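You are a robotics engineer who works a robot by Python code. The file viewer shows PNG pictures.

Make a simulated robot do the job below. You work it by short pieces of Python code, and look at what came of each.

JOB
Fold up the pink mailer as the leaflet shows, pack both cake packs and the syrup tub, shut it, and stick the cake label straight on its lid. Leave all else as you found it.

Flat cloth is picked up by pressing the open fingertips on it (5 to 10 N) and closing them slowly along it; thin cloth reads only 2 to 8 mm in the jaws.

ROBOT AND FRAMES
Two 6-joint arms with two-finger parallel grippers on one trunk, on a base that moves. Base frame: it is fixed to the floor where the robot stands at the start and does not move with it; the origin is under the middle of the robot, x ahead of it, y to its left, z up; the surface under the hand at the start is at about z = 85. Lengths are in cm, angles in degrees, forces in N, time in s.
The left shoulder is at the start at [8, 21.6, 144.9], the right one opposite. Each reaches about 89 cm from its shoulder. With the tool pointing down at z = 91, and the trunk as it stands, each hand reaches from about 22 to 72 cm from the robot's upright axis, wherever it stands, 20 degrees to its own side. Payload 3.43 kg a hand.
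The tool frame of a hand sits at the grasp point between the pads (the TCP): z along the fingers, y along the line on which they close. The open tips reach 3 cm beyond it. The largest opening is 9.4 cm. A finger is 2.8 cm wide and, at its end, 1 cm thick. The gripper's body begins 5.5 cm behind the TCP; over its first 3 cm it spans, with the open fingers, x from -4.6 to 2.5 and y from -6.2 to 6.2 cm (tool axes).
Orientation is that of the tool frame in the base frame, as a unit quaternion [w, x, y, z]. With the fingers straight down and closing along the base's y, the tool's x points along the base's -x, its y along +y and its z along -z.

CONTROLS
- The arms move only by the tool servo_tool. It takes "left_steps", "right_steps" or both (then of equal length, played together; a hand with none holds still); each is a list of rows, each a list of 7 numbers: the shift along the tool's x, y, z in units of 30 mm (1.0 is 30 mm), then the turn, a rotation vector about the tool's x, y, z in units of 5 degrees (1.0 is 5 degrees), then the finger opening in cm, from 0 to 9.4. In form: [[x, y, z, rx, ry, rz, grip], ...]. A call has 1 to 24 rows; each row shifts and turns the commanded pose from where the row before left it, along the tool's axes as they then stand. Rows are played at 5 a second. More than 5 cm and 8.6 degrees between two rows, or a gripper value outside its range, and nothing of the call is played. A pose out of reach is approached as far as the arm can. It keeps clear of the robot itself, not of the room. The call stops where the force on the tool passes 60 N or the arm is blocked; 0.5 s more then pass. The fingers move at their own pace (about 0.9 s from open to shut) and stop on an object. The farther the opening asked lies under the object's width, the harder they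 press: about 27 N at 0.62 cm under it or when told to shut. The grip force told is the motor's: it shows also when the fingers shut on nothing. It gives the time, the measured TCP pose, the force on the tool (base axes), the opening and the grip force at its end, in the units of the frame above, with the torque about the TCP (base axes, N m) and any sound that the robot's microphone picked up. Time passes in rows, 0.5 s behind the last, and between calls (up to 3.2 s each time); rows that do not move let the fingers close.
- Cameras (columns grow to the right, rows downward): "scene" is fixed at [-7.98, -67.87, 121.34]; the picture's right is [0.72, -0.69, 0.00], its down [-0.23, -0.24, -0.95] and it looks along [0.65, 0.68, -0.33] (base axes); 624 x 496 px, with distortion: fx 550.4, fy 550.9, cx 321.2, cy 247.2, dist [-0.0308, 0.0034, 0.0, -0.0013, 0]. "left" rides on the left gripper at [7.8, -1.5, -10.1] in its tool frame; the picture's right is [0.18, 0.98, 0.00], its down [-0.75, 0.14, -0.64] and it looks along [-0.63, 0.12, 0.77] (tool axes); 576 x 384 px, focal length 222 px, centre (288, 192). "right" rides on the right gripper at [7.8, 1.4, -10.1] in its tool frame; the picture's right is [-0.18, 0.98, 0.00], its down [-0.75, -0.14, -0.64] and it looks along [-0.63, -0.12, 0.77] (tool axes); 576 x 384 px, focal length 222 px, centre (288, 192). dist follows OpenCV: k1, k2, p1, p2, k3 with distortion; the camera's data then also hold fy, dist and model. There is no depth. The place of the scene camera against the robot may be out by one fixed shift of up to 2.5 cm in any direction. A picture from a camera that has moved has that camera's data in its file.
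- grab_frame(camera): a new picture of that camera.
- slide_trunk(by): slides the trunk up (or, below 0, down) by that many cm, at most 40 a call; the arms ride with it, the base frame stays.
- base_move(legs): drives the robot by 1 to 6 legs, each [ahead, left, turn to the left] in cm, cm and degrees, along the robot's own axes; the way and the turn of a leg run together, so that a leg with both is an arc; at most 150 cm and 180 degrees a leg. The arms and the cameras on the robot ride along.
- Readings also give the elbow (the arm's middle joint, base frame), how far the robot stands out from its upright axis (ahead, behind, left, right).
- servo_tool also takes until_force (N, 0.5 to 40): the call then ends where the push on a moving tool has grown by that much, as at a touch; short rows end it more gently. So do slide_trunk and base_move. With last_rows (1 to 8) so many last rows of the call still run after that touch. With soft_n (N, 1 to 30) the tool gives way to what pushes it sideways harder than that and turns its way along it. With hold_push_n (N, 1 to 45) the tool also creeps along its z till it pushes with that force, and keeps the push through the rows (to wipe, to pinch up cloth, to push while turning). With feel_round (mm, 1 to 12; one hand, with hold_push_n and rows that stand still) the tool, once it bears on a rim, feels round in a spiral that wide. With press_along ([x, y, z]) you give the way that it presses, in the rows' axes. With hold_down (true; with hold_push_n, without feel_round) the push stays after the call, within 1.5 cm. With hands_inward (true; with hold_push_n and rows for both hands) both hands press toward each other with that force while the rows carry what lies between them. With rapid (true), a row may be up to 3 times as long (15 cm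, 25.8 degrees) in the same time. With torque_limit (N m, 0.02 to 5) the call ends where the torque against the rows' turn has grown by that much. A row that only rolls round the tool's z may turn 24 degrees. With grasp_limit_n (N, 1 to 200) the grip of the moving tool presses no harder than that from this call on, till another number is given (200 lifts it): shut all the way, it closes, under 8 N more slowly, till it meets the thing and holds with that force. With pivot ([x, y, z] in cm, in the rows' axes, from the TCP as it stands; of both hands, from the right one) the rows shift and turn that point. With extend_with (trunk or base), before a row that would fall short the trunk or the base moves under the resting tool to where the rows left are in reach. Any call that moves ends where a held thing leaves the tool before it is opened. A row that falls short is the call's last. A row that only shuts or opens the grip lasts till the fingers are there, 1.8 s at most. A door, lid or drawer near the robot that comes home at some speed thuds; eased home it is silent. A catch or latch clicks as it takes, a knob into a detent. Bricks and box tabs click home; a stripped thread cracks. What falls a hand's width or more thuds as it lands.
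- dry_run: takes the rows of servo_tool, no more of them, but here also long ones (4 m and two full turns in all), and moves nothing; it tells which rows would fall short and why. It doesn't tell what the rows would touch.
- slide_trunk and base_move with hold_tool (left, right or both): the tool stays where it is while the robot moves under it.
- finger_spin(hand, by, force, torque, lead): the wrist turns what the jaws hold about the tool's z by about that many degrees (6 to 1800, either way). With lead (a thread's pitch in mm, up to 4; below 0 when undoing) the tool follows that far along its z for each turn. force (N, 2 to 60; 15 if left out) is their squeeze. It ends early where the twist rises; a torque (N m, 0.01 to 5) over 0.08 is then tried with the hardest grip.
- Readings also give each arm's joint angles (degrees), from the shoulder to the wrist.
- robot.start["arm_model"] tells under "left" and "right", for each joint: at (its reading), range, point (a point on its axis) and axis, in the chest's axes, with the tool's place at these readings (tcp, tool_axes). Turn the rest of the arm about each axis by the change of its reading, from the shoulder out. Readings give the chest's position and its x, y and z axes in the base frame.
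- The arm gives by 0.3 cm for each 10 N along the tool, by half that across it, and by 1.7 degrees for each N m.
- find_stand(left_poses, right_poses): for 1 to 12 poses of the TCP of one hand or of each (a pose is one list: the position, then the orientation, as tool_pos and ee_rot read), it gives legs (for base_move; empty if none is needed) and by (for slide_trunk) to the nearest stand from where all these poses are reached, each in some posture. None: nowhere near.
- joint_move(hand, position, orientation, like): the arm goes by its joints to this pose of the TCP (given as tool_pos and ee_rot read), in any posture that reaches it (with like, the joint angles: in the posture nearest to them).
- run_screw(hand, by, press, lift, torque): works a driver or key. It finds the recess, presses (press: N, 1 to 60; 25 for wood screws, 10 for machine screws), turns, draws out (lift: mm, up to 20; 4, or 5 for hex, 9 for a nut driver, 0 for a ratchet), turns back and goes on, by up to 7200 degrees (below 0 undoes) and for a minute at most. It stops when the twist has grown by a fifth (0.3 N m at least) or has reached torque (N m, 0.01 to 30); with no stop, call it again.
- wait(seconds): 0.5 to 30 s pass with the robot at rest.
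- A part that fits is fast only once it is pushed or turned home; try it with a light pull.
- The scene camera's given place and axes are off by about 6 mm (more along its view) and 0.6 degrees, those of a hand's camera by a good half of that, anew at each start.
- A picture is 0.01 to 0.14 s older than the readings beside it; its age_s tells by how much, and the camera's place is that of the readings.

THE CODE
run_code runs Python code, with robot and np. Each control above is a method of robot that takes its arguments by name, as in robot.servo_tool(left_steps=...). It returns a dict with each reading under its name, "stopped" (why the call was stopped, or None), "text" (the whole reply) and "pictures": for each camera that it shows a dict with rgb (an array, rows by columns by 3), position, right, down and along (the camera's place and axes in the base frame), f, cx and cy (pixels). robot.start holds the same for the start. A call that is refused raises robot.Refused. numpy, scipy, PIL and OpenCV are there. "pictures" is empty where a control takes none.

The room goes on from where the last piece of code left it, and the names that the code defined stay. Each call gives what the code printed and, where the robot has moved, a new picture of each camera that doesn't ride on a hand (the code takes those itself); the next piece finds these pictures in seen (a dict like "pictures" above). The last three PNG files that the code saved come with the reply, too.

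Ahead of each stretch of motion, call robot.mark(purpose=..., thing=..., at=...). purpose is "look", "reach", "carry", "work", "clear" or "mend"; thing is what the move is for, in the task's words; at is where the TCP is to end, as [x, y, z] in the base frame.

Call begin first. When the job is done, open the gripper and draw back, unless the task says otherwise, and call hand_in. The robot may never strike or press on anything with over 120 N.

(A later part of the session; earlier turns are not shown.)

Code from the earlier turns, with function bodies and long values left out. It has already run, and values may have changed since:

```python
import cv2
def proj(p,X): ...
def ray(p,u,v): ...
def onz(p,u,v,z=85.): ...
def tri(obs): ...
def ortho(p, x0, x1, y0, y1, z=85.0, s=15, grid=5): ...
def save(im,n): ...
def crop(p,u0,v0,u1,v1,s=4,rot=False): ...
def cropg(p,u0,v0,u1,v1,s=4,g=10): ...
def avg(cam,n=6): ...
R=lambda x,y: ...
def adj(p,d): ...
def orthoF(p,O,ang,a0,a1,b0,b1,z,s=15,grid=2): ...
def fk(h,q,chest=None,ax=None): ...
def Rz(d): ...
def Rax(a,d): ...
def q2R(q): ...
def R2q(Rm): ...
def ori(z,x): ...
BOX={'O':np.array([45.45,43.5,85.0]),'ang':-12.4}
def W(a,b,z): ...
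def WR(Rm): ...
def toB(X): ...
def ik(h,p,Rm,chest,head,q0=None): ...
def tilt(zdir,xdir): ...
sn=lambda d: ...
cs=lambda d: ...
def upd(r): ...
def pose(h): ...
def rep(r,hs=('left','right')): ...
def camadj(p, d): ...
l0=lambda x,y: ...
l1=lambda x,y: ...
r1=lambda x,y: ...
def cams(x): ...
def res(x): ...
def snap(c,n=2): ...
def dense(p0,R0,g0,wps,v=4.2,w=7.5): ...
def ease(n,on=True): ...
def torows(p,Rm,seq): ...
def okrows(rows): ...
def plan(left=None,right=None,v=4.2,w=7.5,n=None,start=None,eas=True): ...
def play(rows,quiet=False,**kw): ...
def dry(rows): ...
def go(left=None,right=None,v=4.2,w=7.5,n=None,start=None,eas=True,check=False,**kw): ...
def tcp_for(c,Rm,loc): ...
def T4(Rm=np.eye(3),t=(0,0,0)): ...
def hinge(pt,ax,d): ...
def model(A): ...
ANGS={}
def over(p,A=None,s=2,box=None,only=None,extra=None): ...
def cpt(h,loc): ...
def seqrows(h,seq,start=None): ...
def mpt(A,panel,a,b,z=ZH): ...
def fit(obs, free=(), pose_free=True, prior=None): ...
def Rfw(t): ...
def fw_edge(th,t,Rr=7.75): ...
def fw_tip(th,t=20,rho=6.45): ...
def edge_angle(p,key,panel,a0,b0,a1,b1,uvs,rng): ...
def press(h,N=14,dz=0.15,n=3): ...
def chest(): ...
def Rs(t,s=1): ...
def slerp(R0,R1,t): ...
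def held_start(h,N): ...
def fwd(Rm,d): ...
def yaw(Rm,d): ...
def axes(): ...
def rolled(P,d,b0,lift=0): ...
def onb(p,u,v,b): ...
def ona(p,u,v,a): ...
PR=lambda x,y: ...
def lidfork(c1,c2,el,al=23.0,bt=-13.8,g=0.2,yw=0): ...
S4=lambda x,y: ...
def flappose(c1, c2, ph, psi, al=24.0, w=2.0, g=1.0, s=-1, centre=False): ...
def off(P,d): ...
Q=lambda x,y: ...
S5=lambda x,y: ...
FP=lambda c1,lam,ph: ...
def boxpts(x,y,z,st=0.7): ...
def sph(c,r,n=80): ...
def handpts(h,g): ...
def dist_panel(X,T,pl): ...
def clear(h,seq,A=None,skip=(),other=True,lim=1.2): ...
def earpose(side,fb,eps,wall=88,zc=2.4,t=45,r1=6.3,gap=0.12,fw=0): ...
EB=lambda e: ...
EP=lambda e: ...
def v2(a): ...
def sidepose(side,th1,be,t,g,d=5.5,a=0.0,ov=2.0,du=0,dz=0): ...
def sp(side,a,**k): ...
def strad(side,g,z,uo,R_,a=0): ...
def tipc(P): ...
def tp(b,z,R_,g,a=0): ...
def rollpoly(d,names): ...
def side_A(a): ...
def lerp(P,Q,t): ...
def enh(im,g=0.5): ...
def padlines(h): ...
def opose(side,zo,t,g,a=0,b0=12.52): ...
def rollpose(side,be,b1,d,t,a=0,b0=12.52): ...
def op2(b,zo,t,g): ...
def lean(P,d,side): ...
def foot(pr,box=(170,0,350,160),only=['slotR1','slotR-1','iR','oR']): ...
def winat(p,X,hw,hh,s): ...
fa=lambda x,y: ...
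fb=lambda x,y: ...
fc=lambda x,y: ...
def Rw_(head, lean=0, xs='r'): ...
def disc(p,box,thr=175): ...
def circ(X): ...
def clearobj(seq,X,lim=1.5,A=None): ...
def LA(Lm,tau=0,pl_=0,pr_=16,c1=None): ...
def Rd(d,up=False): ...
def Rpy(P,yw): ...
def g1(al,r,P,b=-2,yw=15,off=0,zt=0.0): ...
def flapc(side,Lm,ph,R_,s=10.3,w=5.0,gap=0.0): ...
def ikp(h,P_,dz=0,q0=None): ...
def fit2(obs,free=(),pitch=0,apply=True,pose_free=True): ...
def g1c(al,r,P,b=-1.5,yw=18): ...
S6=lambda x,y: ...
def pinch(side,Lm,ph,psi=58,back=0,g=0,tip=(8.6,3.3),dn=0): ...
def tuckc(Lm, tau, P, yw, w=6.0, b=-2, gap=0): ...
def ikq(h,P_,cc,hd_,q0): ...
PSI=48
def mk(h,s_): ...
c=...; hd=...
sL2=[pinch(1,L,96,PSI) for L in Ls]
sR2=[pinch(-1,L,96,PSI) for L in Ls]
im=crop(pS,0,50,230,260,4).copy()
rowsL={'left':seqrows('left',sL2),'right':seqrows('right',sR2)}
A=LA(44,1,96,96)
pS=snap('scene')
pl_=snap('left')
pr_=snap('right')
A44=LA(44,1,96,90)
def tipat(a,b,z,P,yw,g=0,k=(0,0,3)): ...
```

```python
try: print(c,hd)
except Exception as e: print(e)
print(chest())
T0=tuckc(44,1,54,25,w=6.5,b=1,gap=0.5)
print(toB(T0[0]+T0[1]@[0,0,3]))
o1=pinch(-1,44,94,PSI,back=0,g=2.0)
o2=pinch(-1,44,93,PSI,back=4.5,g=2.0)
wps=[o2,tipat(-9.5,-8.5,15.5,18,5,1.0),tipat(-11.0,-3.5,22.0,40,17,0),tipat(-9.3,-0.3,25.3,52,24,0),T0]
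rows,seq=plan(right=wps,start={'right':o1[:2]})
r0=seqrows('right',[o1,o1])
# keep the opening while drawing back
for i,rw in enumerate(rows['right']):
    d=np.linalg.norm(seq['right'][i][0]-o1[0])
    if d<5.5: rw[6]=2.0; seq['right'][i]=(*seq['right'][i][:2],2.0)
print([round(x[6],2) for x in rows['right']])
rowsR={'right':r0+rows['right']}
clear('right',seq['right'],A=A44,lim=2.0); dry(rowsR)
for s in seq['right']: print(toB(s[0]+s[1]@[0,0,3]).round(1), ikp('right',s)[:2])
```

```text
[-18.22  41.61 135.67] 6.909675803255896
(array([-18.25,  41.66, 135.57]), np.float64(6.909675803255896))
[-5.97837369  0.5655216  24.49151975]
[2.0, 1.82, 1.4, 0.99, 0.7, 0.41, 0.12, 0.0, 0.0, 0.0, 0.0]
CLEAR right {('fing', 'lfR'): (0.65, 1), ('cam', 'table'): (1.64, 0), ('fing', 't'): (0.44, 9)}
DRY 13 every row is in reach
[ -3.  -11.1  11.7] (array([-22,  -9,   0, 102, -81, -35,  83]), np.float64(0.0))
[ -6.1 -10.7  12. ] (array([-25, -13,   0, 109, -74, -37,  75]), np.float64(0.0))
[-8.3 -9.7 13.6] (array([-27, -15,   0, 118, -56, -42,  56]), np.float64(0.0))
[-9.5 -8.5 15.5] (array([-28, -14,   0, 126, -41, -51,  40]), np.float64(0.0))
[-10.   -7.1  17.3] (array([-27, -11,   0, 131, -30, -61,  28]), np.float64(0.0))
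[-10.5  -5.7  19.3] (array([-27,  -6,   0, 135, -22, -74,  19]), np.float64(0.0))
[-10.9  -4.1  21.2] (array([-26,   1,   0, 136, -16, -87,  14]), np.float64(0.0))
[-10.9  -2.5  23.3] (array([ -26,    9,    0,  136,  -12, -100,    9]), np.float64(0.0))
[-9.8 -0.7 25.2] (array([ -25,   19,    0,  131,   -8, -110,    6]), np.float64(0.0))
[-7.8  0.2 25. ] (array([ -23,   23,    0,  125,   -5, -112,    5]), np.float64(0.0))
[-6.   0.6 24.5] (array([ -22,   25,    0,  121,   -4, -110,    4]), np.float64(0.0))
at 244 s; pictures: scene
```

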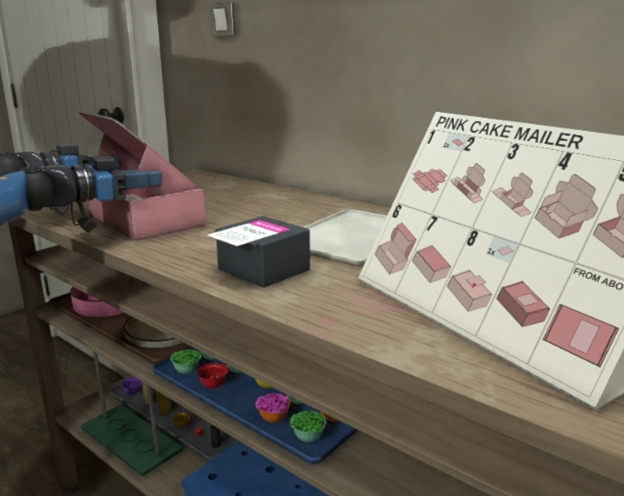

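```python
T0=tuckc(44,1,54,25,w=6.6,b=1,gap=0.9)
wps=[o2,tipat(-9.5,-8.5,15.5,18,5,1.0),tipat(-11.2,-3.5,22.3,40,17,0),tipat(-9.6,-0.3,26.0,51,24,0),T0]
rows,seq=plan(right=wps,start={'right':o1[:2]})
gs=[2.0,2.0,1.0]+[0]*20
for i,rw in enumerate(rows['right']): rw[6]=gs[i]; seq['right'][i]=(*seq['right'][i][:2],gs[i])
rowsR={'right':seqrows('right',[o1,o1])+rows['right']}
clear('right',seq['right'],A=A44,lim=2.0); d=dry(rowsR)
if 'every row' in d['text']:
    robot.mark(purpose='reach',thing='front tuck flap of the lid',at=list(map(float,T0[0])))
    r=play(rowsR); rep(r,['left'])
    pS=snap('scene'); pl_=snap('left'); pr_=snap('right')
    save(over(pS,A44,5,box=(20,50,240,260),only=['l','t','lfL','lfR','f','oL','oR']),'s.png')
    save(np.vstack([over(pl_,A44,1.5,only=['l','t','lfL','lfR','f','oL','oR']),over(pr_,A44,1.5,only=['l','t','lfL','lfR','f','oL','oR'])]),'h.png')
```

```text
CLEAR right {('fing', 'lfR'): (0.68, 0), ('cam', 'table'): (1.64, 0), ('fing', 't'): (0.97, 9)}
DRY 13 every row is in reach
t 247.3 stopped: None
  left W [42.49 55.19 96.86] B [-3.57 10.67 11.86] z [ 0.996  0.074 -0.042] x [-0.036 -0.077 -0.996] F(B) [ 0.4 -0.2  0.4] M [0.15, 0.15, 0.04] w 0.65 g 27.4 q [-22   1   0  93 -70 -17  74]
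  right W [ 38.21  44.4  112.52] B [-7.28 -0.33 27.52] z [ 0.534  0.25  -0.808] x [-0.736 -0.334 -0.589] F(B) [-0.1  0.1  0.3] M [-0.01, -0.01, -0.02] w 0.01 g 21.2 q [ -21   26    0  122   -4 -111    4]
  > right joints allow a turn about the tool's z of: [160.0, -170.0]
  > stops so far: 1, the hardest at 61 N
t 247.3 stopped: None
  left W [42.49 55.19 96.86] B [-3.57 10.67 11.86] z [ 0.996  0.074 -0.042] x [-0.036 -0.077 -0.996] F(B) [ 0.4 -0.2  0.4] M [0.15, 0.15, 0.04] w 0.65 g 27.4 q [-22   1   0  93 -70 -17  74]
  > right joints allow a turn about the tool's z of: [160.0, -170.0]
  > stops so far: 1, the hardest at 61 N
at 247 s; pictures: scene, s.png, h.png
```

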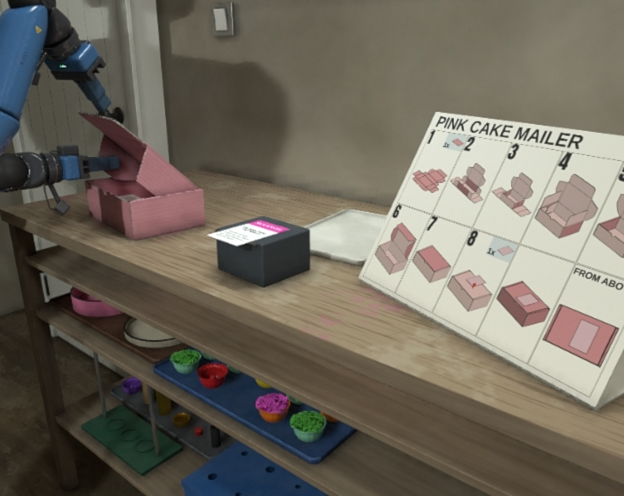

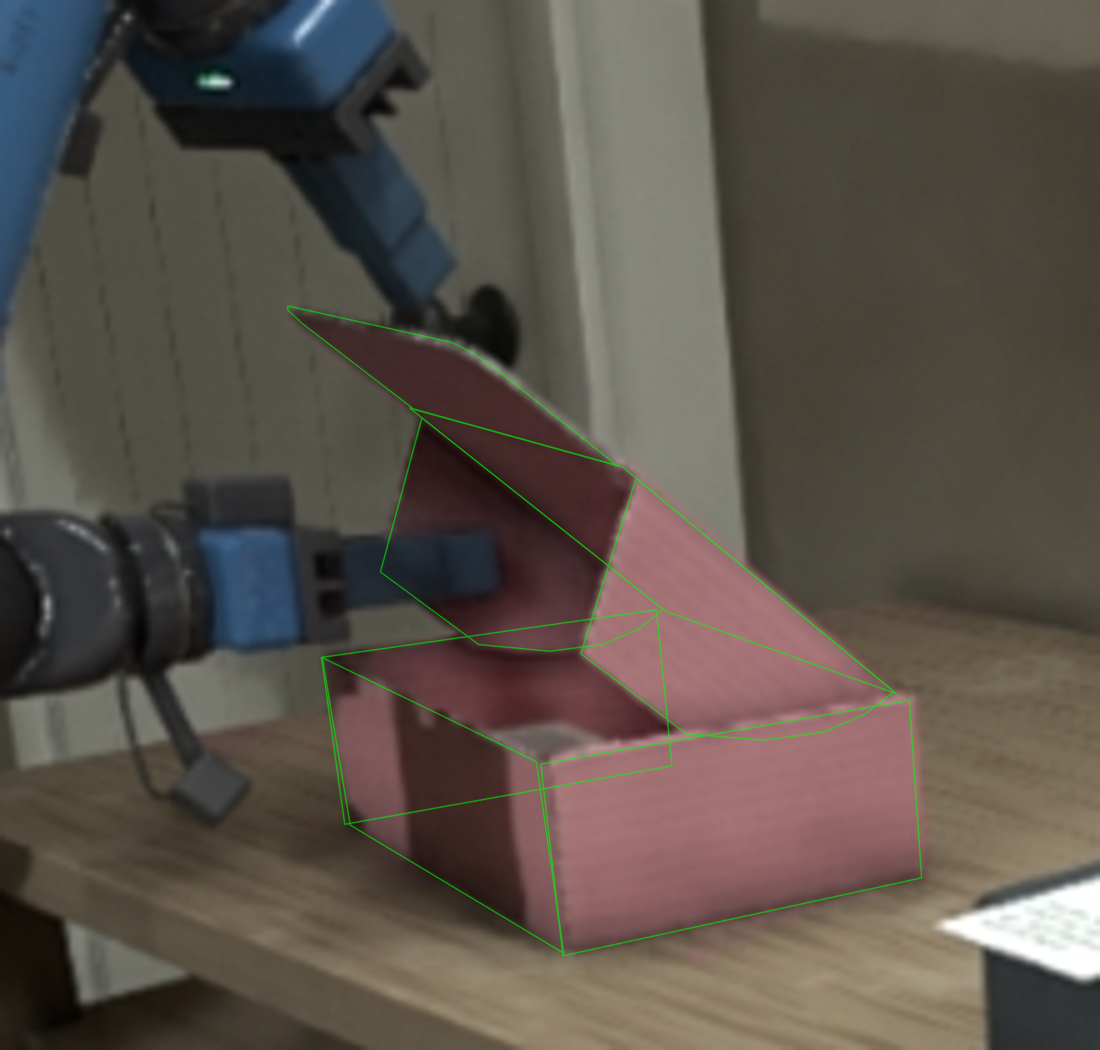

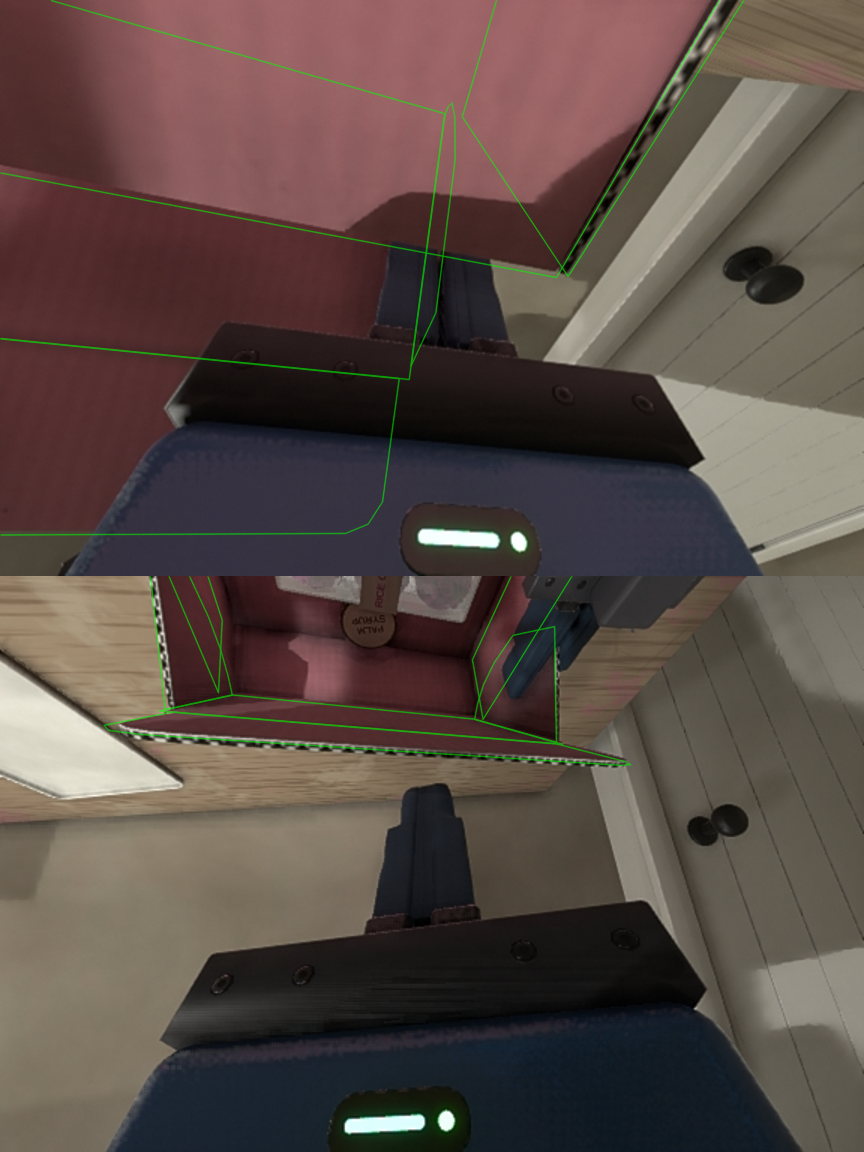

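```python
def TK(t): return tuckc(44,t,54-5*t/52,25,w=6.6-0.7*t/52,b=1)
s1=[TK(t) for t in (3,12,21,30)]
rows={'right':seqrows('right',s1)}; dry(rows)
robot.mark(purpose='work',thing='front tuck flap of the lid',at=list(map(float,TK(52)[0])))
r=play(rows,until_force=16)
A=LA(44,30,96,90)
pS=snap('scene'); pl_=snap('left'); pr_=snap('right')
ON=['l','t','lfL','lfR','f','oL','oR']
save(over(pS,A,5,box=(20,50,240,260),only=ON),'s.png')
save(np.vstack([over(pl_,A,1.5,only=ON),over(pr_,A,1.5,only=ON)]),'h.png')
```

```text
DRY 4 every row is in reach
t 249.5 stopped: None
  left W [42.47 55.18 96.89] B [-3.59 10.66 11.89] z [ 0.997  0.072 -0.036] x [-0.031 -0.077 -0.997] F(B) [-0.5 -1.   0.9] M [0.18, -0.12, 0.05] w 0.65 g 27.0 q [-22   1   0  93 -71 -17  75]
  right W [ 36.06  44.66 108.77] B [-9.44 -0.18 23.77] z [ 0.572  0.269 -0.775] x [-0.702 -0.329 -0.632] F(B) [-0.2 -0.4  4.6] M [0.07, -0.05, 0.03] w 0.01 g 20.5 q [ -23   17    0  125   -5 -103    5]
  > right joints allow a turn about the tool's z of: [160.0, -170.0]
  > stops so far: 1, the hardest at 61 N
at 250 s; pictures: scene, s.png, h.png
```

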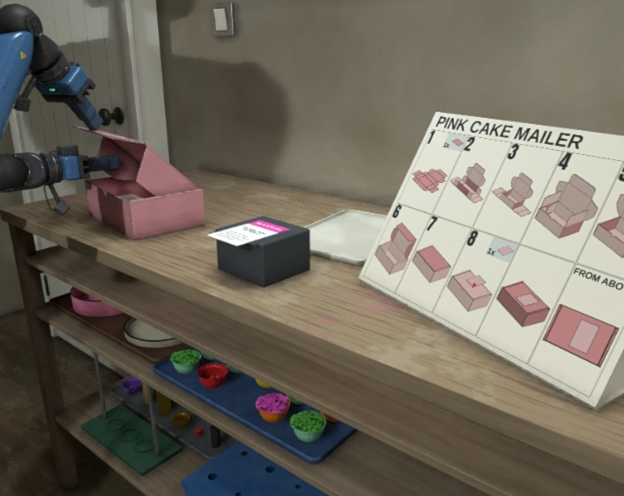

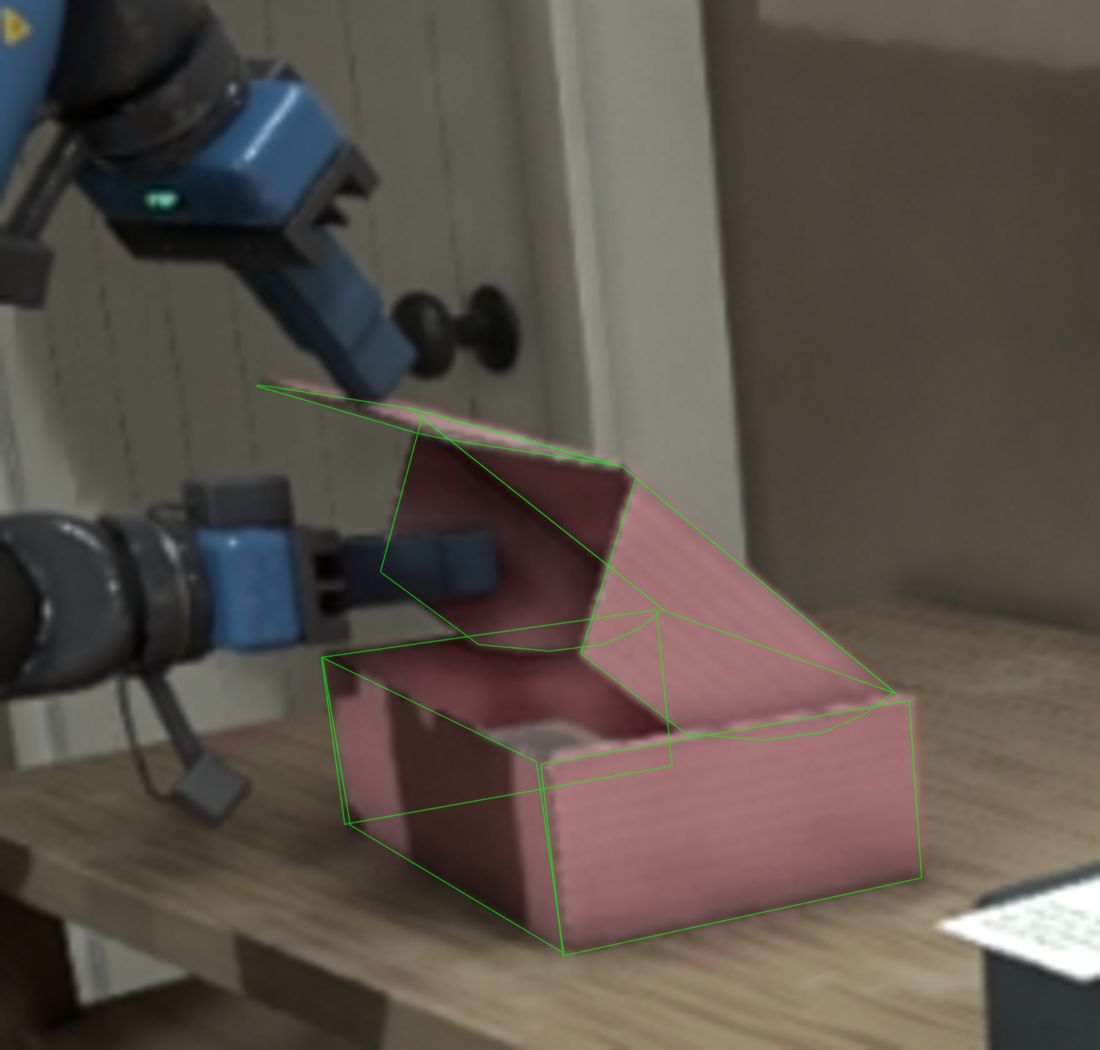

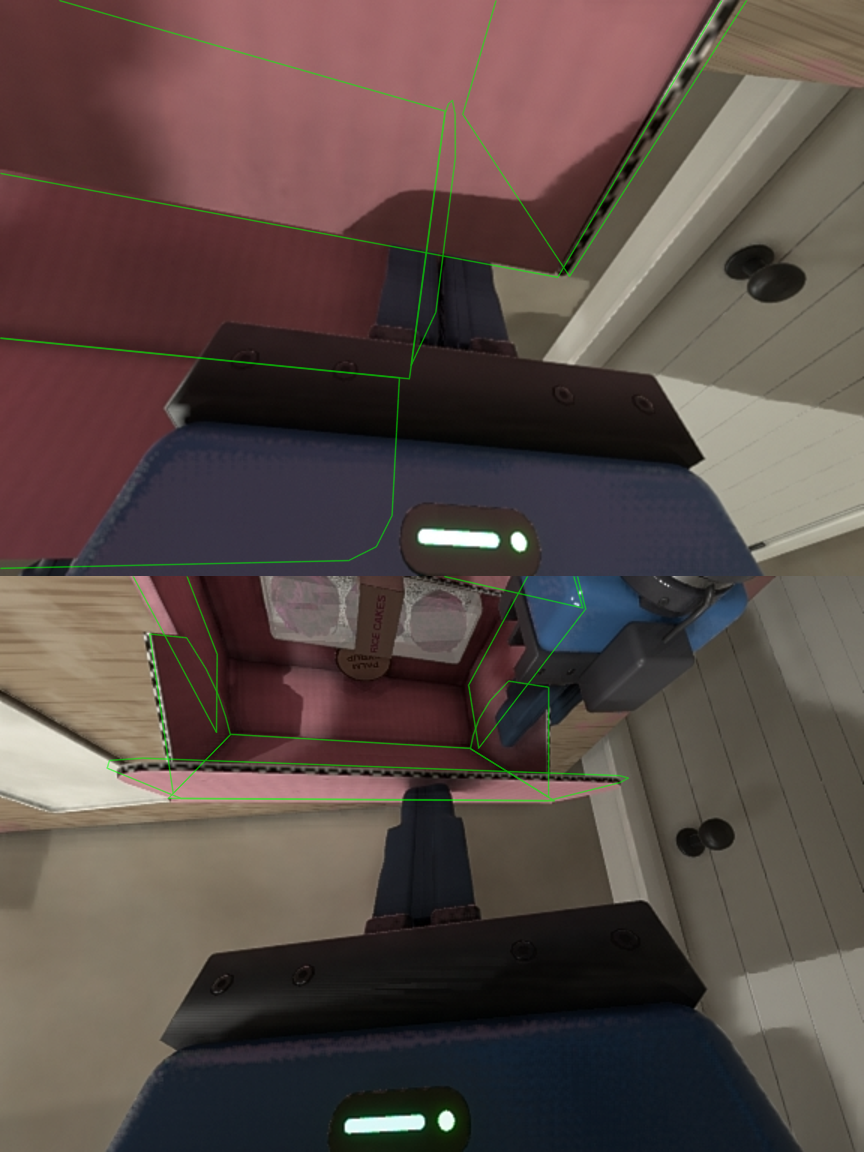

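```python
s1=[TK(t) for t in (38,46,53)]
rows={'right':seqrows('right',s1)}; dry(rows)
r=play(rows,until_force=14)
A=LA(44,52,96,90)
pS=snap('scene'); pl_=snap('left'); pr_=snap('right')
save(over(pS,A,5,box=(20,50,240,260),only=ON),'s.png')
save(over(pr_,A,2,only=ON),'h.png')
c,hd=chest()
def holdpose(P,yw,a=-3.5,b=12.05,gap=0.0):
    R_=Rpy(P,yw); RB=Rz(-BOX['ang'])@R_
    return (tcp_for(W(a,b,8.0+gap),R_,[1.38,0,3]),R_,0)
for P,yw in ((35,-45),(42,-45),(45,-55),(60,-55),(50,-70)):
    H=holdpose(P,yw); print(P,yw,ikp('left',H)); 
    for (L,t) in ((40,55),(33,90),(15,95),(0,90)):
        clear('left',[H],A=LA(L,t,90,90),other=False,lim=1.3,skip=[('fing','oL'),('fing','iL'),('fing','feL')])
```

```text
DRY 3 every row is in reach
t 251.5 stopped: None
  left W [42.55 55.4  96.97] B [-3.52 10.88 11.97] z [ 0.997  0.074 -0.032] x [-0.025 -0.094 -0.995] F(B) [-0.1  3.1  0.4] M [-0.26, -0.21, -0.04] w 0.66 g 27.3 q [-21   1   0  93 -71 -17  76]
  right W [ 35.43  46.36 106.06] B [-10.16   1.48  21.06] z [ 0.596  0.271 -0.756] x [-0.683 -0.323 -0.655] F(B) [-1.  -2.9  4.9] M [-0.13, -0.06, -0.03] w 0.01 g 21.3 q [-26  13   0 123  -8 -96   8]
  > right joints allow a turn about the tool's z of: [160.0, -180.0]
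  > stops so far: 1, the hardest at 61 N
35 -45 (array([   1,   14,    0,   94, -135,   75,  125]), np.float64(0.0), array([ -1.,  66., 101.]))
CLEAR left {('fing', 'lfL'): (0.0, 0), ('body', 't'): (1.12, 0)}
CLEAR left {('fing', 'lfL'): (0.0, 0)}
CLEAR left {('fing', 'l'): (0.11, 0), ('fing', 'lfL'): (0.0, 0)}
CLEAR left {('fing', 'l'): (0.09, 0), ('fing', 'lfL'): (0.06, 0)}
42 -45 (array([  -1,   16,    0,   95, -142,   80,  130]), np.float64(0.0), array([  1.,  66., 102.]))
CLEAR left {('fing', 'lfL'): (0.01, 0), ('body', 't'): (0.37, 0)}
CLEAR left {('fing', 'lfL'): (0.01, 0)}
CLEAR left {('fing', 'l'): (0.06, 0), ('fing', 'lfL'): (0.01, 0)}
CLEAR left {('fing', 'l'): (0.09, 0), ('fing', 'lfL'): (0.06, 0)}
45 -55 (array([   0,   21,    0,   89, -140,   88,  122]), np.float64(0.0), array([  4.,  66., 103.]))
CLEAR left {('fing', 'lfL'): (0.03, 0), ('body', 't'): (0.9, 0)}
CLEAR left {('fing', 'lfL'): (0.03, 0)}
CLEAR left {('fing', 'l'): (0.04, 0), ('fing', 'lfL'): (0.03, 0)}
CLEAR left {('fing', 'l'): (0.21, 0), ('fing', 'lfL'): (0.2, 0)}
60 -55 (array([  -5,   26,    0,   87, -154,   97,  127]), np.float64(0.0), array([  6.,  65., 105.]))
CLEAR left {('fing', 'lfL'): (0.0, 0), ('body', 'l'): (0.38, 0), ('body', 't'): (0.05, 0), ('body', 'lfL'): (0.78, 0)}
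CLEAR left {('fing', 'l'): (1.23, 0), ('fing', 't'): (1.14, 0), ('fing', 'lfL'): (0.0, 0), ('body', 'l'): (1.07, 0)}
CLEAR left {('fing', 'l'): (0.01, 0), ('fing', 'lfL'): (0.0, 0)}
CLEAR left {('fing', 'l'): (0.21, 0), ('fing', 'lfL'): (0.2, 0)}
50 -70 (array([   0,   28,    0,   80, -140,   98,  110]), np.float64(0.0), array([  7.,  66., 105.]))
CLEAR left {('fing', 'lfL'): (0.01, 0)}
CLEAR left {('fing', 'lfL'): (0.01, 0)}
CLEAR left {('fing', 'l'): (0.01, 0), ('fing', 'lfL'): (0.02, 0)}
CLEAR left {('fing', 'l'): (0.29, 0), ('fing', 'lfL'): (0.29, 0)}
at 252 s; pictures: scene, s.png, h.png
```

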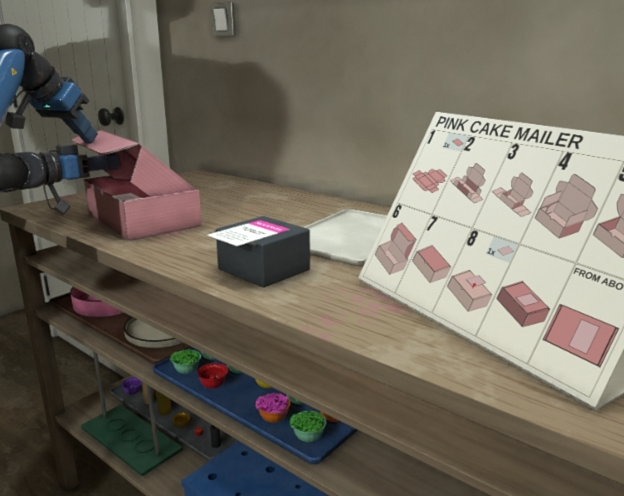

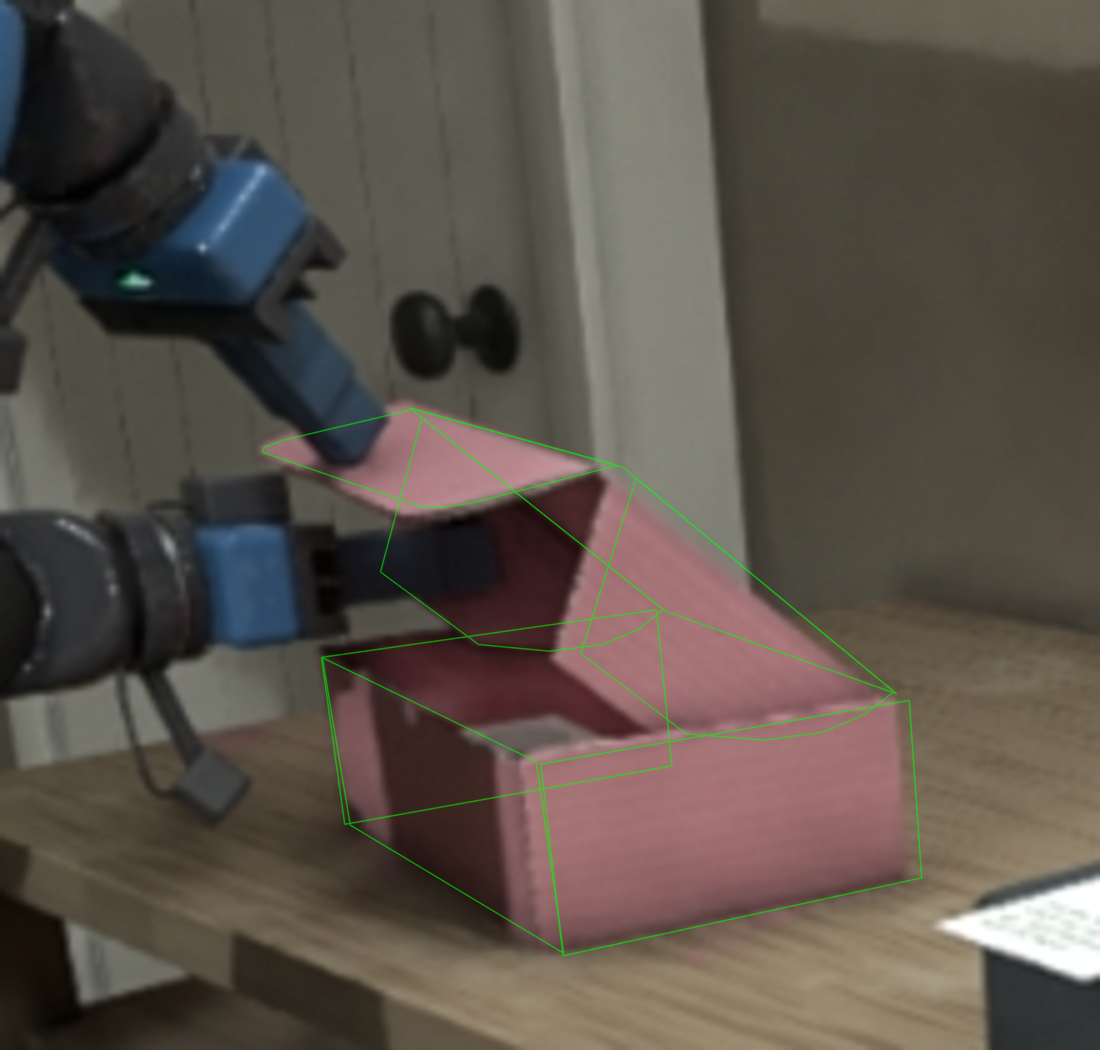

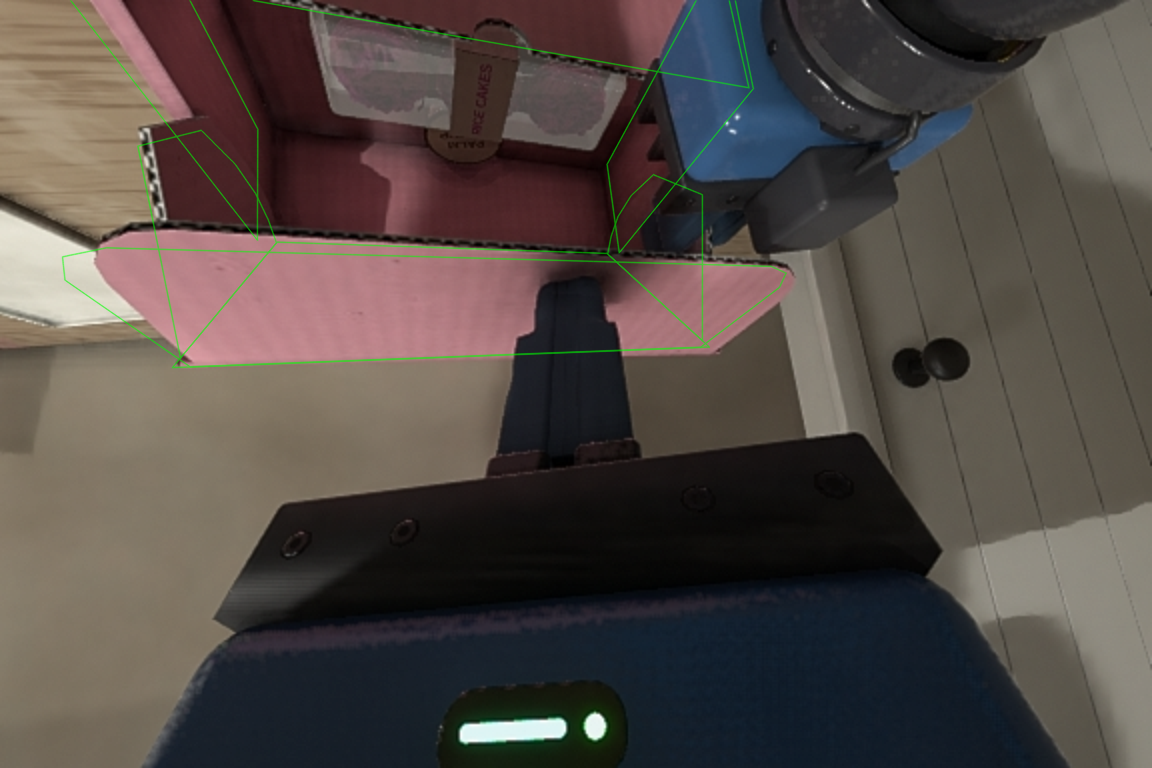

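```python
CS=np.array([[x,y,3] for x in(-1.38,1.38) for y in(-1,1)])
def onface(T,a,b,R_,gap=0,k=None):
    # shut fingers touching a panel's outer face; the tool point k lies over (a,b) of the panel
    RB=Rz(-BOX['ang'])@R_; nout=-T[:3,2]; k=np.array([1.38,0,3] if k is None else k,float)
    off=-((CS-k)@RB.T@nout).min()
    pt=(T@[a,b,0.01,1])[:3]+nout*(off+gap); return (tcp_for(W(*pt),R_,k),R_,0)
def lidc(Lm,P,yw,s=13,b=5,gap=0): return onface(model(LA(Lm,0))['l'][0],15.85+s,b,Rpy(P,yw),gap)
def tuck2(Lm,tau,P,yw,w=6,b=2,gap=0): return onface(model(LA(Lm,tau))['t'][0],31.3+w,b,Rpy(P,yw),gap)
pR=pose('right'); print('right lower tip edge',toB(pR[0]+pR[1]@[1.38,0,3]))
A52=LA(43,52,90,90)
for P,yw in ((50,-55),(55,-55),(55,-65),(60,-65),(50,-70)):
    H=lidc(43,P,yw); print(P,yw,ikp('left',H)[:2],ikp('left',lidc(0,P,yw,s=14,b=3))[:2]); clear('left',[H],A=A52,lim=2.5)
```

```text
right lower tip edge [-9.31503972  1.84842723 17.88923549]
50 -55 (array([ -10,   31,    0,   93, -148,   97,  137]), np.float64(0.0)) (array([-13,  18,   0,  96,  31, -88, -46]), np.float64(0.0))
CLEAR left {('fing', 'l'): (0.11, 0), ('fing', 't'): (0.77, 0), ('body', 'hand'): (1.89, 0)}
55 -55 (array([ -12,   34,    0,   91,   28, -101,  -42]), np.float64(0.0)) (array([-14,  21,   0,  95,  26, -91, -44]), np.float64(0.0))
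CLEAR left {('fing', 'l'): (0.11, 0), ('fing', 't'): (0.9, 0), ('body', 'hand'): (1.89, 0)}
55 -65 (array([ -10,   36,    0,   86, -148,  104,  129]), np.float64(0.0)) (array([ -13,   23,    0,   91, -149,   95,  126]), np.float64(0.0))
CLEAR left {('fing', 'l'): (0.11, 0), ('fing', 't'): (1.02, 0)}
60 -65 (array([ -12,   38,    0,   85, -152,  106,  129]), np.float64(0.0)) (array([ -15,   25,    0,   90, -154,   98,  127]), np.float64(0.0))
CLEAR left {('fing', 'l'): (0.11, 0), ('fing', 't'): (1.08, 0)}
50 -70 (array([  -8,   36,    0,   84, -141,  102,  123]), np.float64(0.0)) (array([ -10,   23,    0,   89, -143,   94,  119]), np.float64(0.0))
CLEAR left {('fing', 'l'): (0.11, 0), ('fing', 't'): (1.01, 0)}
at 252 s; pictures: none, as the robot has not moved
```

```python
pL=pose('left')
def along(P_,d,g,dy=0): return (P_[0]-d*P_[1][:,2]+Rz(BOX['ang'])@[0,dy,0],P_[1],g)
l1=along(pL,0,2.0,0.15); l2=along(pL,5.0,2.0,0.35)
HV=lidc(44,52,-58,s=12.5,b=5.5,gap=1.5)
wps=[l2,tipat(-8.3,13.5,12.6,10,-6,1.0),tipat(-6.8,16.5,16.0,27,-27,0),tipat(-3.2,14.0,20.3,42,-47,0),HV]
rows,seq=plan(left=wps,start={'left':l1[:2]})
gs=[2.0,2.0,1.0]+[0]*20
for i,rw in enumerate(rows['left']): rw[6]=gs[i]; seq['left'][i]=(*seq['left'][i][:2],gs[i])
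rowsLft={'left':seqrows('left',[l1,l1])+rows['left']}
O_=BOX['O'].copy(); BOX['O']=O_+Rz(BOX['ang'])@[-0.1,0.4,0]
clear('left',seq['left'],A=LA(44,52,90,90),lim=2.2); clear('left',seq['left'],A=LA(40,48,90,90),lim=2.2); BOX['O']=O_
dry(rowsLft)
q=None
for s in seq['left']:
    q=ikp('left',s,q0=None if q is None else q.astype(float))[0]; print(toB(s[0]+s[1]@[0,0,3]).round(1), q)
```

```text
CLEAR left {('fing', 'lfL'): (0.24, 0), ('body', 't'): (1.35, 0), ('body', 'hand'): (2.15, 0), ('cam', 'table'): (1.88, 0), ('fing', 'l'): (0.67, 11), ('fing', 't'): (0.75, 11)}
CLEAR left {('fing', 'lfL'): (0.17, 0), ('body', 't'): (0.34, 0), ('body', 'hand'): (2.15, 0), ('cam', 'table'): (1.88, 0), ('fing', 'l'): (1.72, 11), ('fing', 't'): (1.77, 11)}
DRY 16 every row is in reach
[-3.3 11.1 11.9] [-22  -3   0  98 -71 -18  76]
[-6.2 11.2 12.1] [-22  -8   0 104 -60 -17  64]
[-7.9 12.6 12.3] [-16 -12   0 110 -11 -16  12]
[-8.3 13.9 12.8] [ -9 -11   0 114  21 -26 -21]
[-8.1 15.1 13.6] [ -3  -9   0 116  33 -40 -33]
[-7.6 16.1 14.6] [  2  -4   0 117  37 -54 -38]
[-7.  16.5 15.7] [  5   2   0 116  40 -66 -39]
[-6.2 16.3 17.1] [  6   7   0 115  40 -77 -40]
[-5.2 15.6 18.8] [  5  14   0 112  41 -86 -40]
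[-4.  14.7 20.1] [  4  21   0 108  41 -94 -41]
[-2.7 13.4 20.2] [  2  26   0 102  40 -98 -44]
[-1.1 10.2 20. ] [  -3   30    0   97   37 -100  -45]
[ 0.4  6.5 19.5] [  -7   34    0   91   34 -100  -46]
[ 1.2  4.6 19.2] [-10  36   0  87  32 -99 -46]
at 252 s; pictures: scene
```

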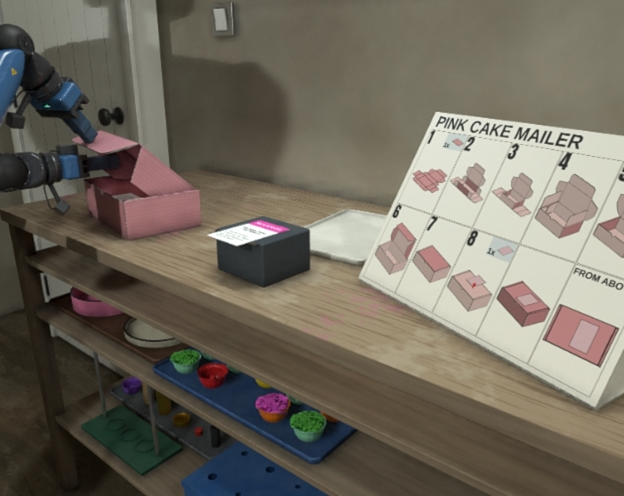

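```python
wps=[l2,tipat(-8.3,13.3,12.4,9,-3,1.0),tipat(-6.6,16.8,16.0,27,-24,0),tipat(-2.4,14.8,20.8,42,-46,0),HV]
rows,seq=plan(left=wps,start={'left':l1[:2]})
for i,rw in enumerate(rows['left']): rw[6]=gs[i]; seq['left'][i]=(*seq['left'][i][:2],gs[i])
rl=seqrows('left',[l1,l1])+rows['left']
pR=pose('right'); R1=(pR[0]+Rz(BOX['ang'])@[0,-0.5,0.5],pR[1],0)
rr=seqrows('right',[R1]*len(rl))
O_=BOX['O'].copy(); BOX['O']=O_+Rz(BOX['ang'])@[-0.1,0.4,0]
clear('left',seq['left'],A=LA(44,47,90,90),lim=2.2); BOX['O']=O_
rows2={'left':rl,'right':rr}; d=dry(rows2)
if 'every row' in d['text']:
    robot.mark(purpose='reach',thing='lid of the mailer',at=list(map(float,HV[0])))
    r=play(rows2)
    A=LA(43,47,90,90)
    pS=snap('scene'); pl_=snap('left'); pr_=snap('right')
    save(over(pS,A,5,box=(20,50,240,260),only=ON),'s.png')
    save(np.vstack([over(pl_,A,2,only=ON),over(pr_,A,2,only=ON)]),'h.png')
```

```text
CLEAR left {('fing', 'lfL'): (0.24, 0), ('body', 't'): (1.76, 0), ('body', 'hand'): (2.13, 0), ('cam', 'table'): (1.88, 0), ('fing', 'l'): (1.32, 11), ('fing', 't'): (1.41, 11)}
DRY 16 every row is in reach
t 255.5 stopped: None
  left W [ 45.86  50.15 106.3 ] B [ 0.06  5.81 21.3 ] z [ 0.319 -0.518 -0.794] x [-0.418  0.675 -0.608] F(B) [-0.4 -0.5  1.2] M [0.0, -0.01, 0.01] w 0.0 g 19.7 q [ -10   36    0   87   32 -100  -46]
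  right W [ 35.44  45.82 106.45] B [-10.12   0.94  21.45] z [ 0.594  0.275 -0.757] x [-0.684 -0.324 -0.654] F(B) [-0.3  0.5  2.3] M [0.01, -0.03, 0.02] w 0.01 g 21.5 q [-26  14   0 124  -7 -97   7]
  > left joints allow a turn about the tool's z of: [120.0, -210.0]
  > right joints allow a turn about the tool's z of: [160.0, -180.0]
  > stops so far: 1, the hardest at 61 N
at 255 s; pictures: scene, s.png, h.png
```

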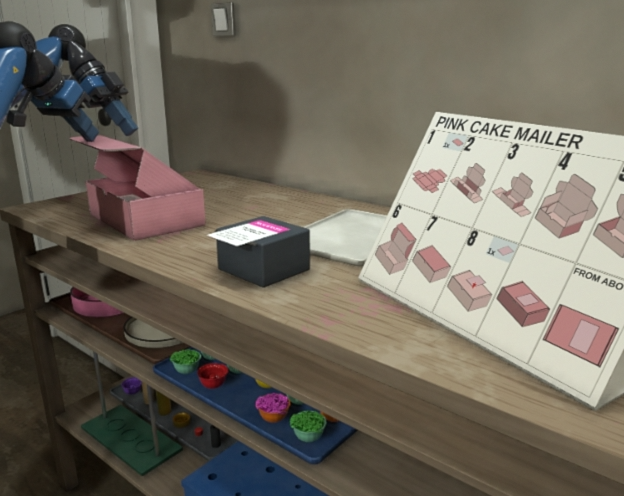

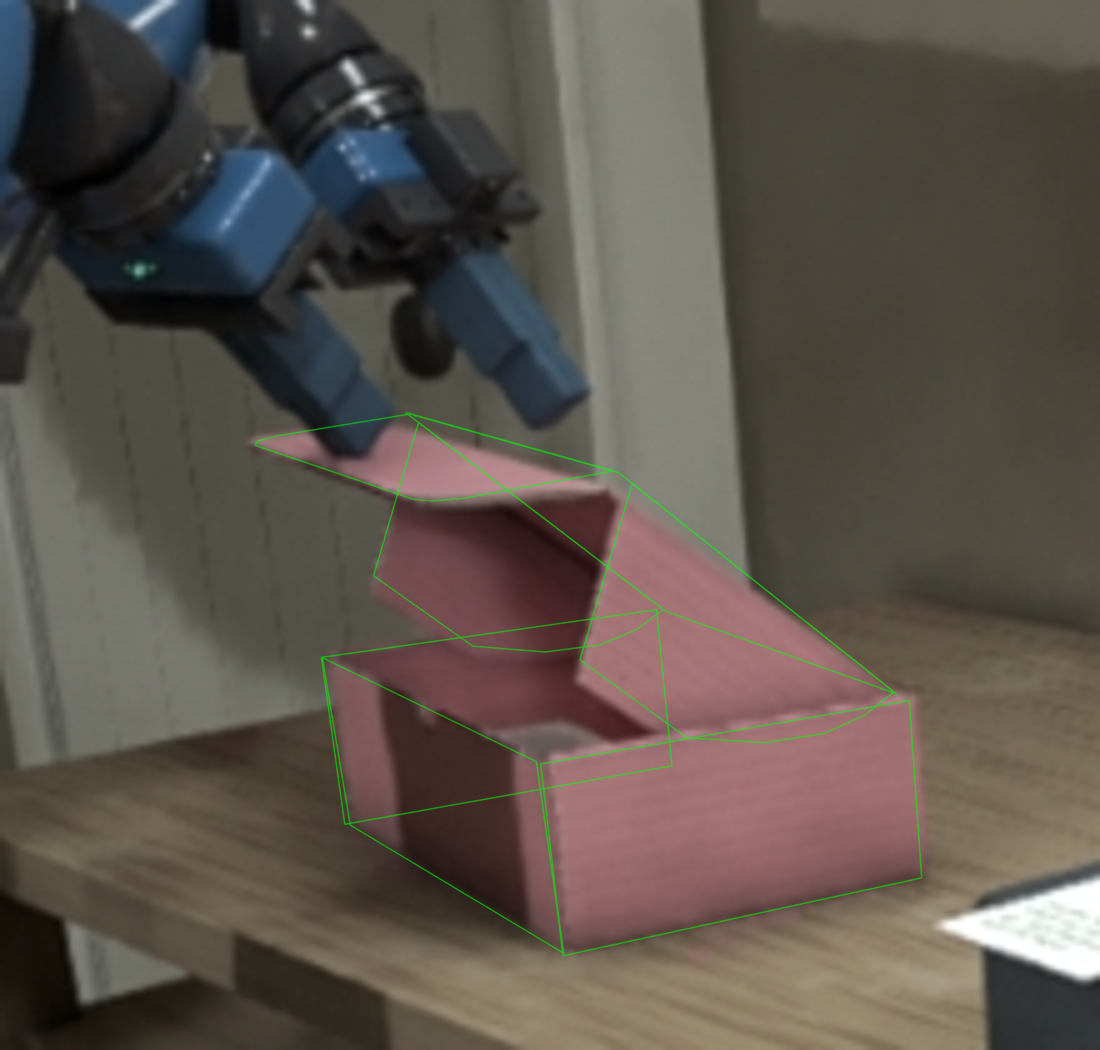

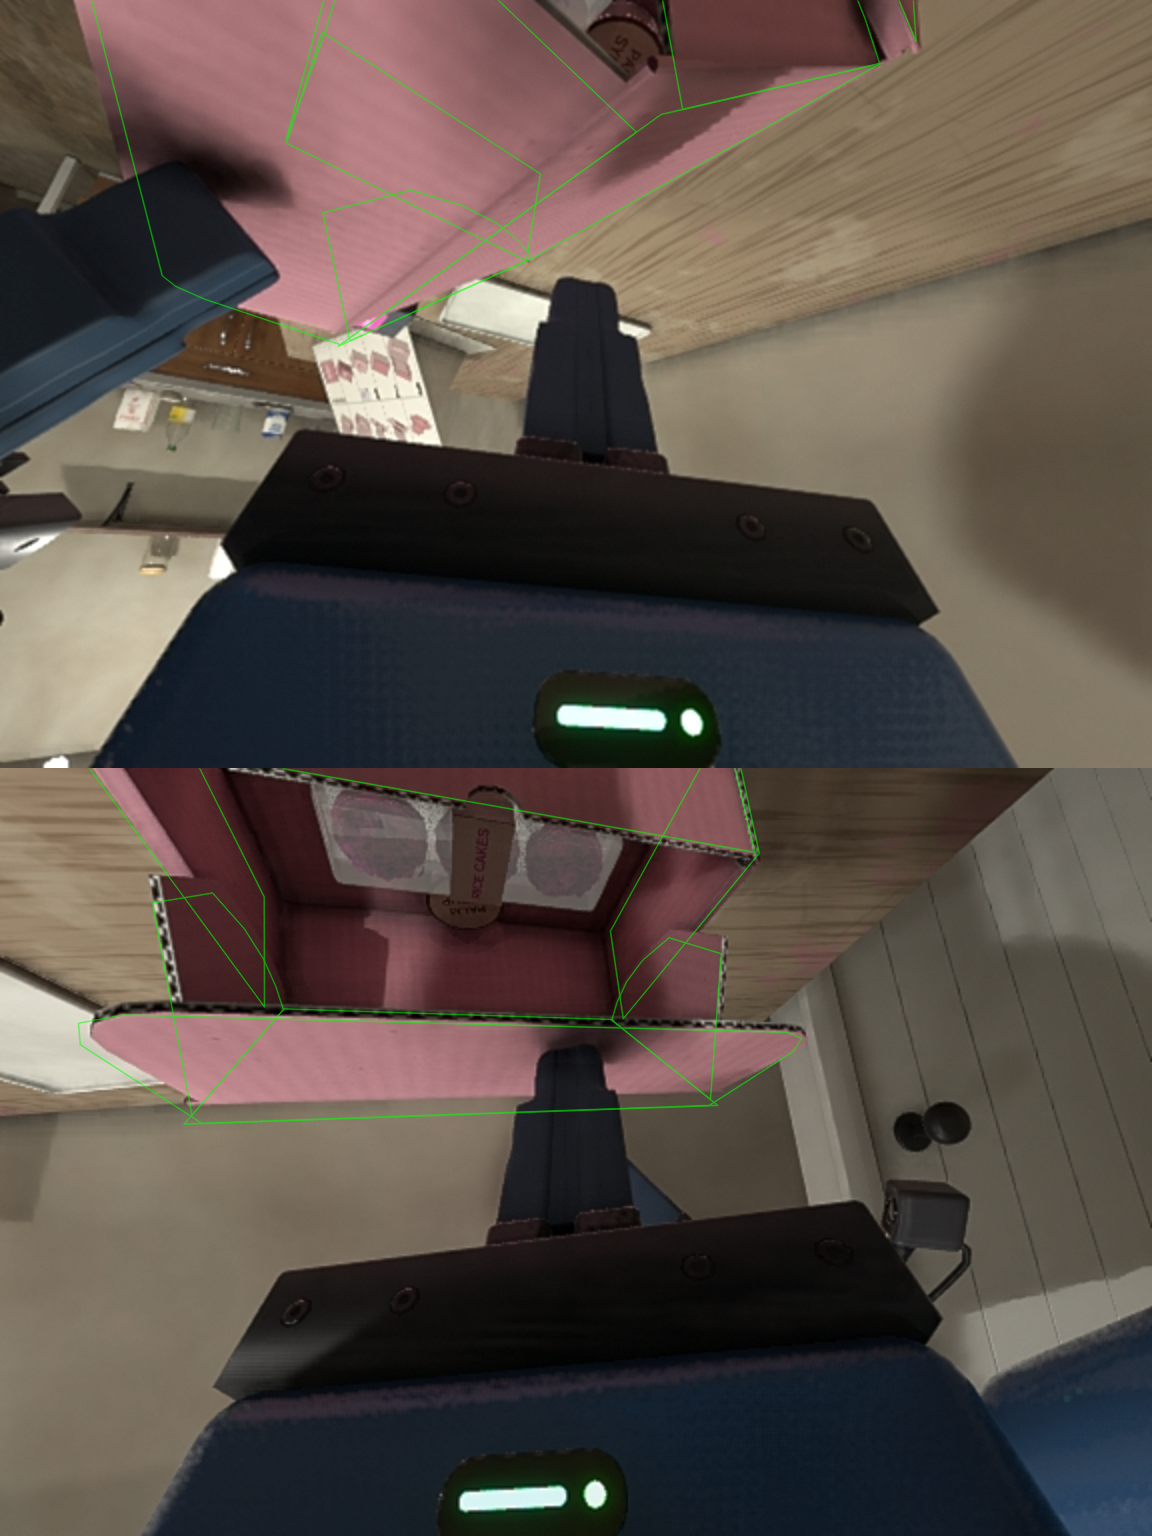

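```python
ANGS.update(LA(40,40,90,90))
S=lambda x,y:(x/5+20-0.4,y/5+50-0.4)
H2=lambda x,y:(x/2-0.25,y/2-0.25)
obs=[(pr_,'f',-15.8,12.06,*H2(752,860-768)),(pr_,'lfR',28.2,-18.05,*H2(155,876-768)),(pr_,'lfL',28.2,18.05,*H2(725,936-768)),
(pr_,'l',31.3,-11.28,*H2(186,1099-768)),(pr_,'l',31.3,11.28,*H2(717,1093-768)),
(pl_,'lfL',28.2,18.05,*H2(655,57)),(pl_,'l',15.85,11.28,*H2(880,62)),(pl_,'l',31.3,-11.28,*H2(345,333)),
(pS,'oR',-8.05,-12.35,*S(567,954)),(pS,'oR',8.05,-12.35,*S(925,875)),(pS,'l',31.3,-11.28,*S(605,488)),(pS,'lfR',28.2,-18.05,*S(577,680)),(pS,'oR',8.05,-20.2,*S(913,696)),(pS,'oR',-8.05,-20.2,*S(546,758))]
fit2(obs,free=('l','lfL','lfR','f'))
ANGS['t']=39.5
save(over(pS,ANGS,6,box=(50,120,220,250),only=ON),'s.png')
save(np.vstack([over(pl_,ANGS,2.5,box=(0,0,480,200),only=ON),over(pr_,ANGS,2.5,box=(0,0,480,200),only=ON)]),'h.png')
```

```text
shift(B) [0.43 0.14 0.  ] dang -1.28 pitch -0.0 {'l': 51.5, 'lfL': 145.9, 'lfR': 88.0, 'f': 87.2} Lambda 39.5 
res [  0.7   1.2   0.    2.4 -58.6  31.8   0.1   1.    0.8  -0.4 -65.6  -1.3
   2.9   7.1  -5.9  -1.2  -0.4   0.1   0.3   0.8   0.7   1.    1.2   0.5
   0.3   1.1  -0.6   1. ]
at 255 s; pictures: s.png, h.png
```

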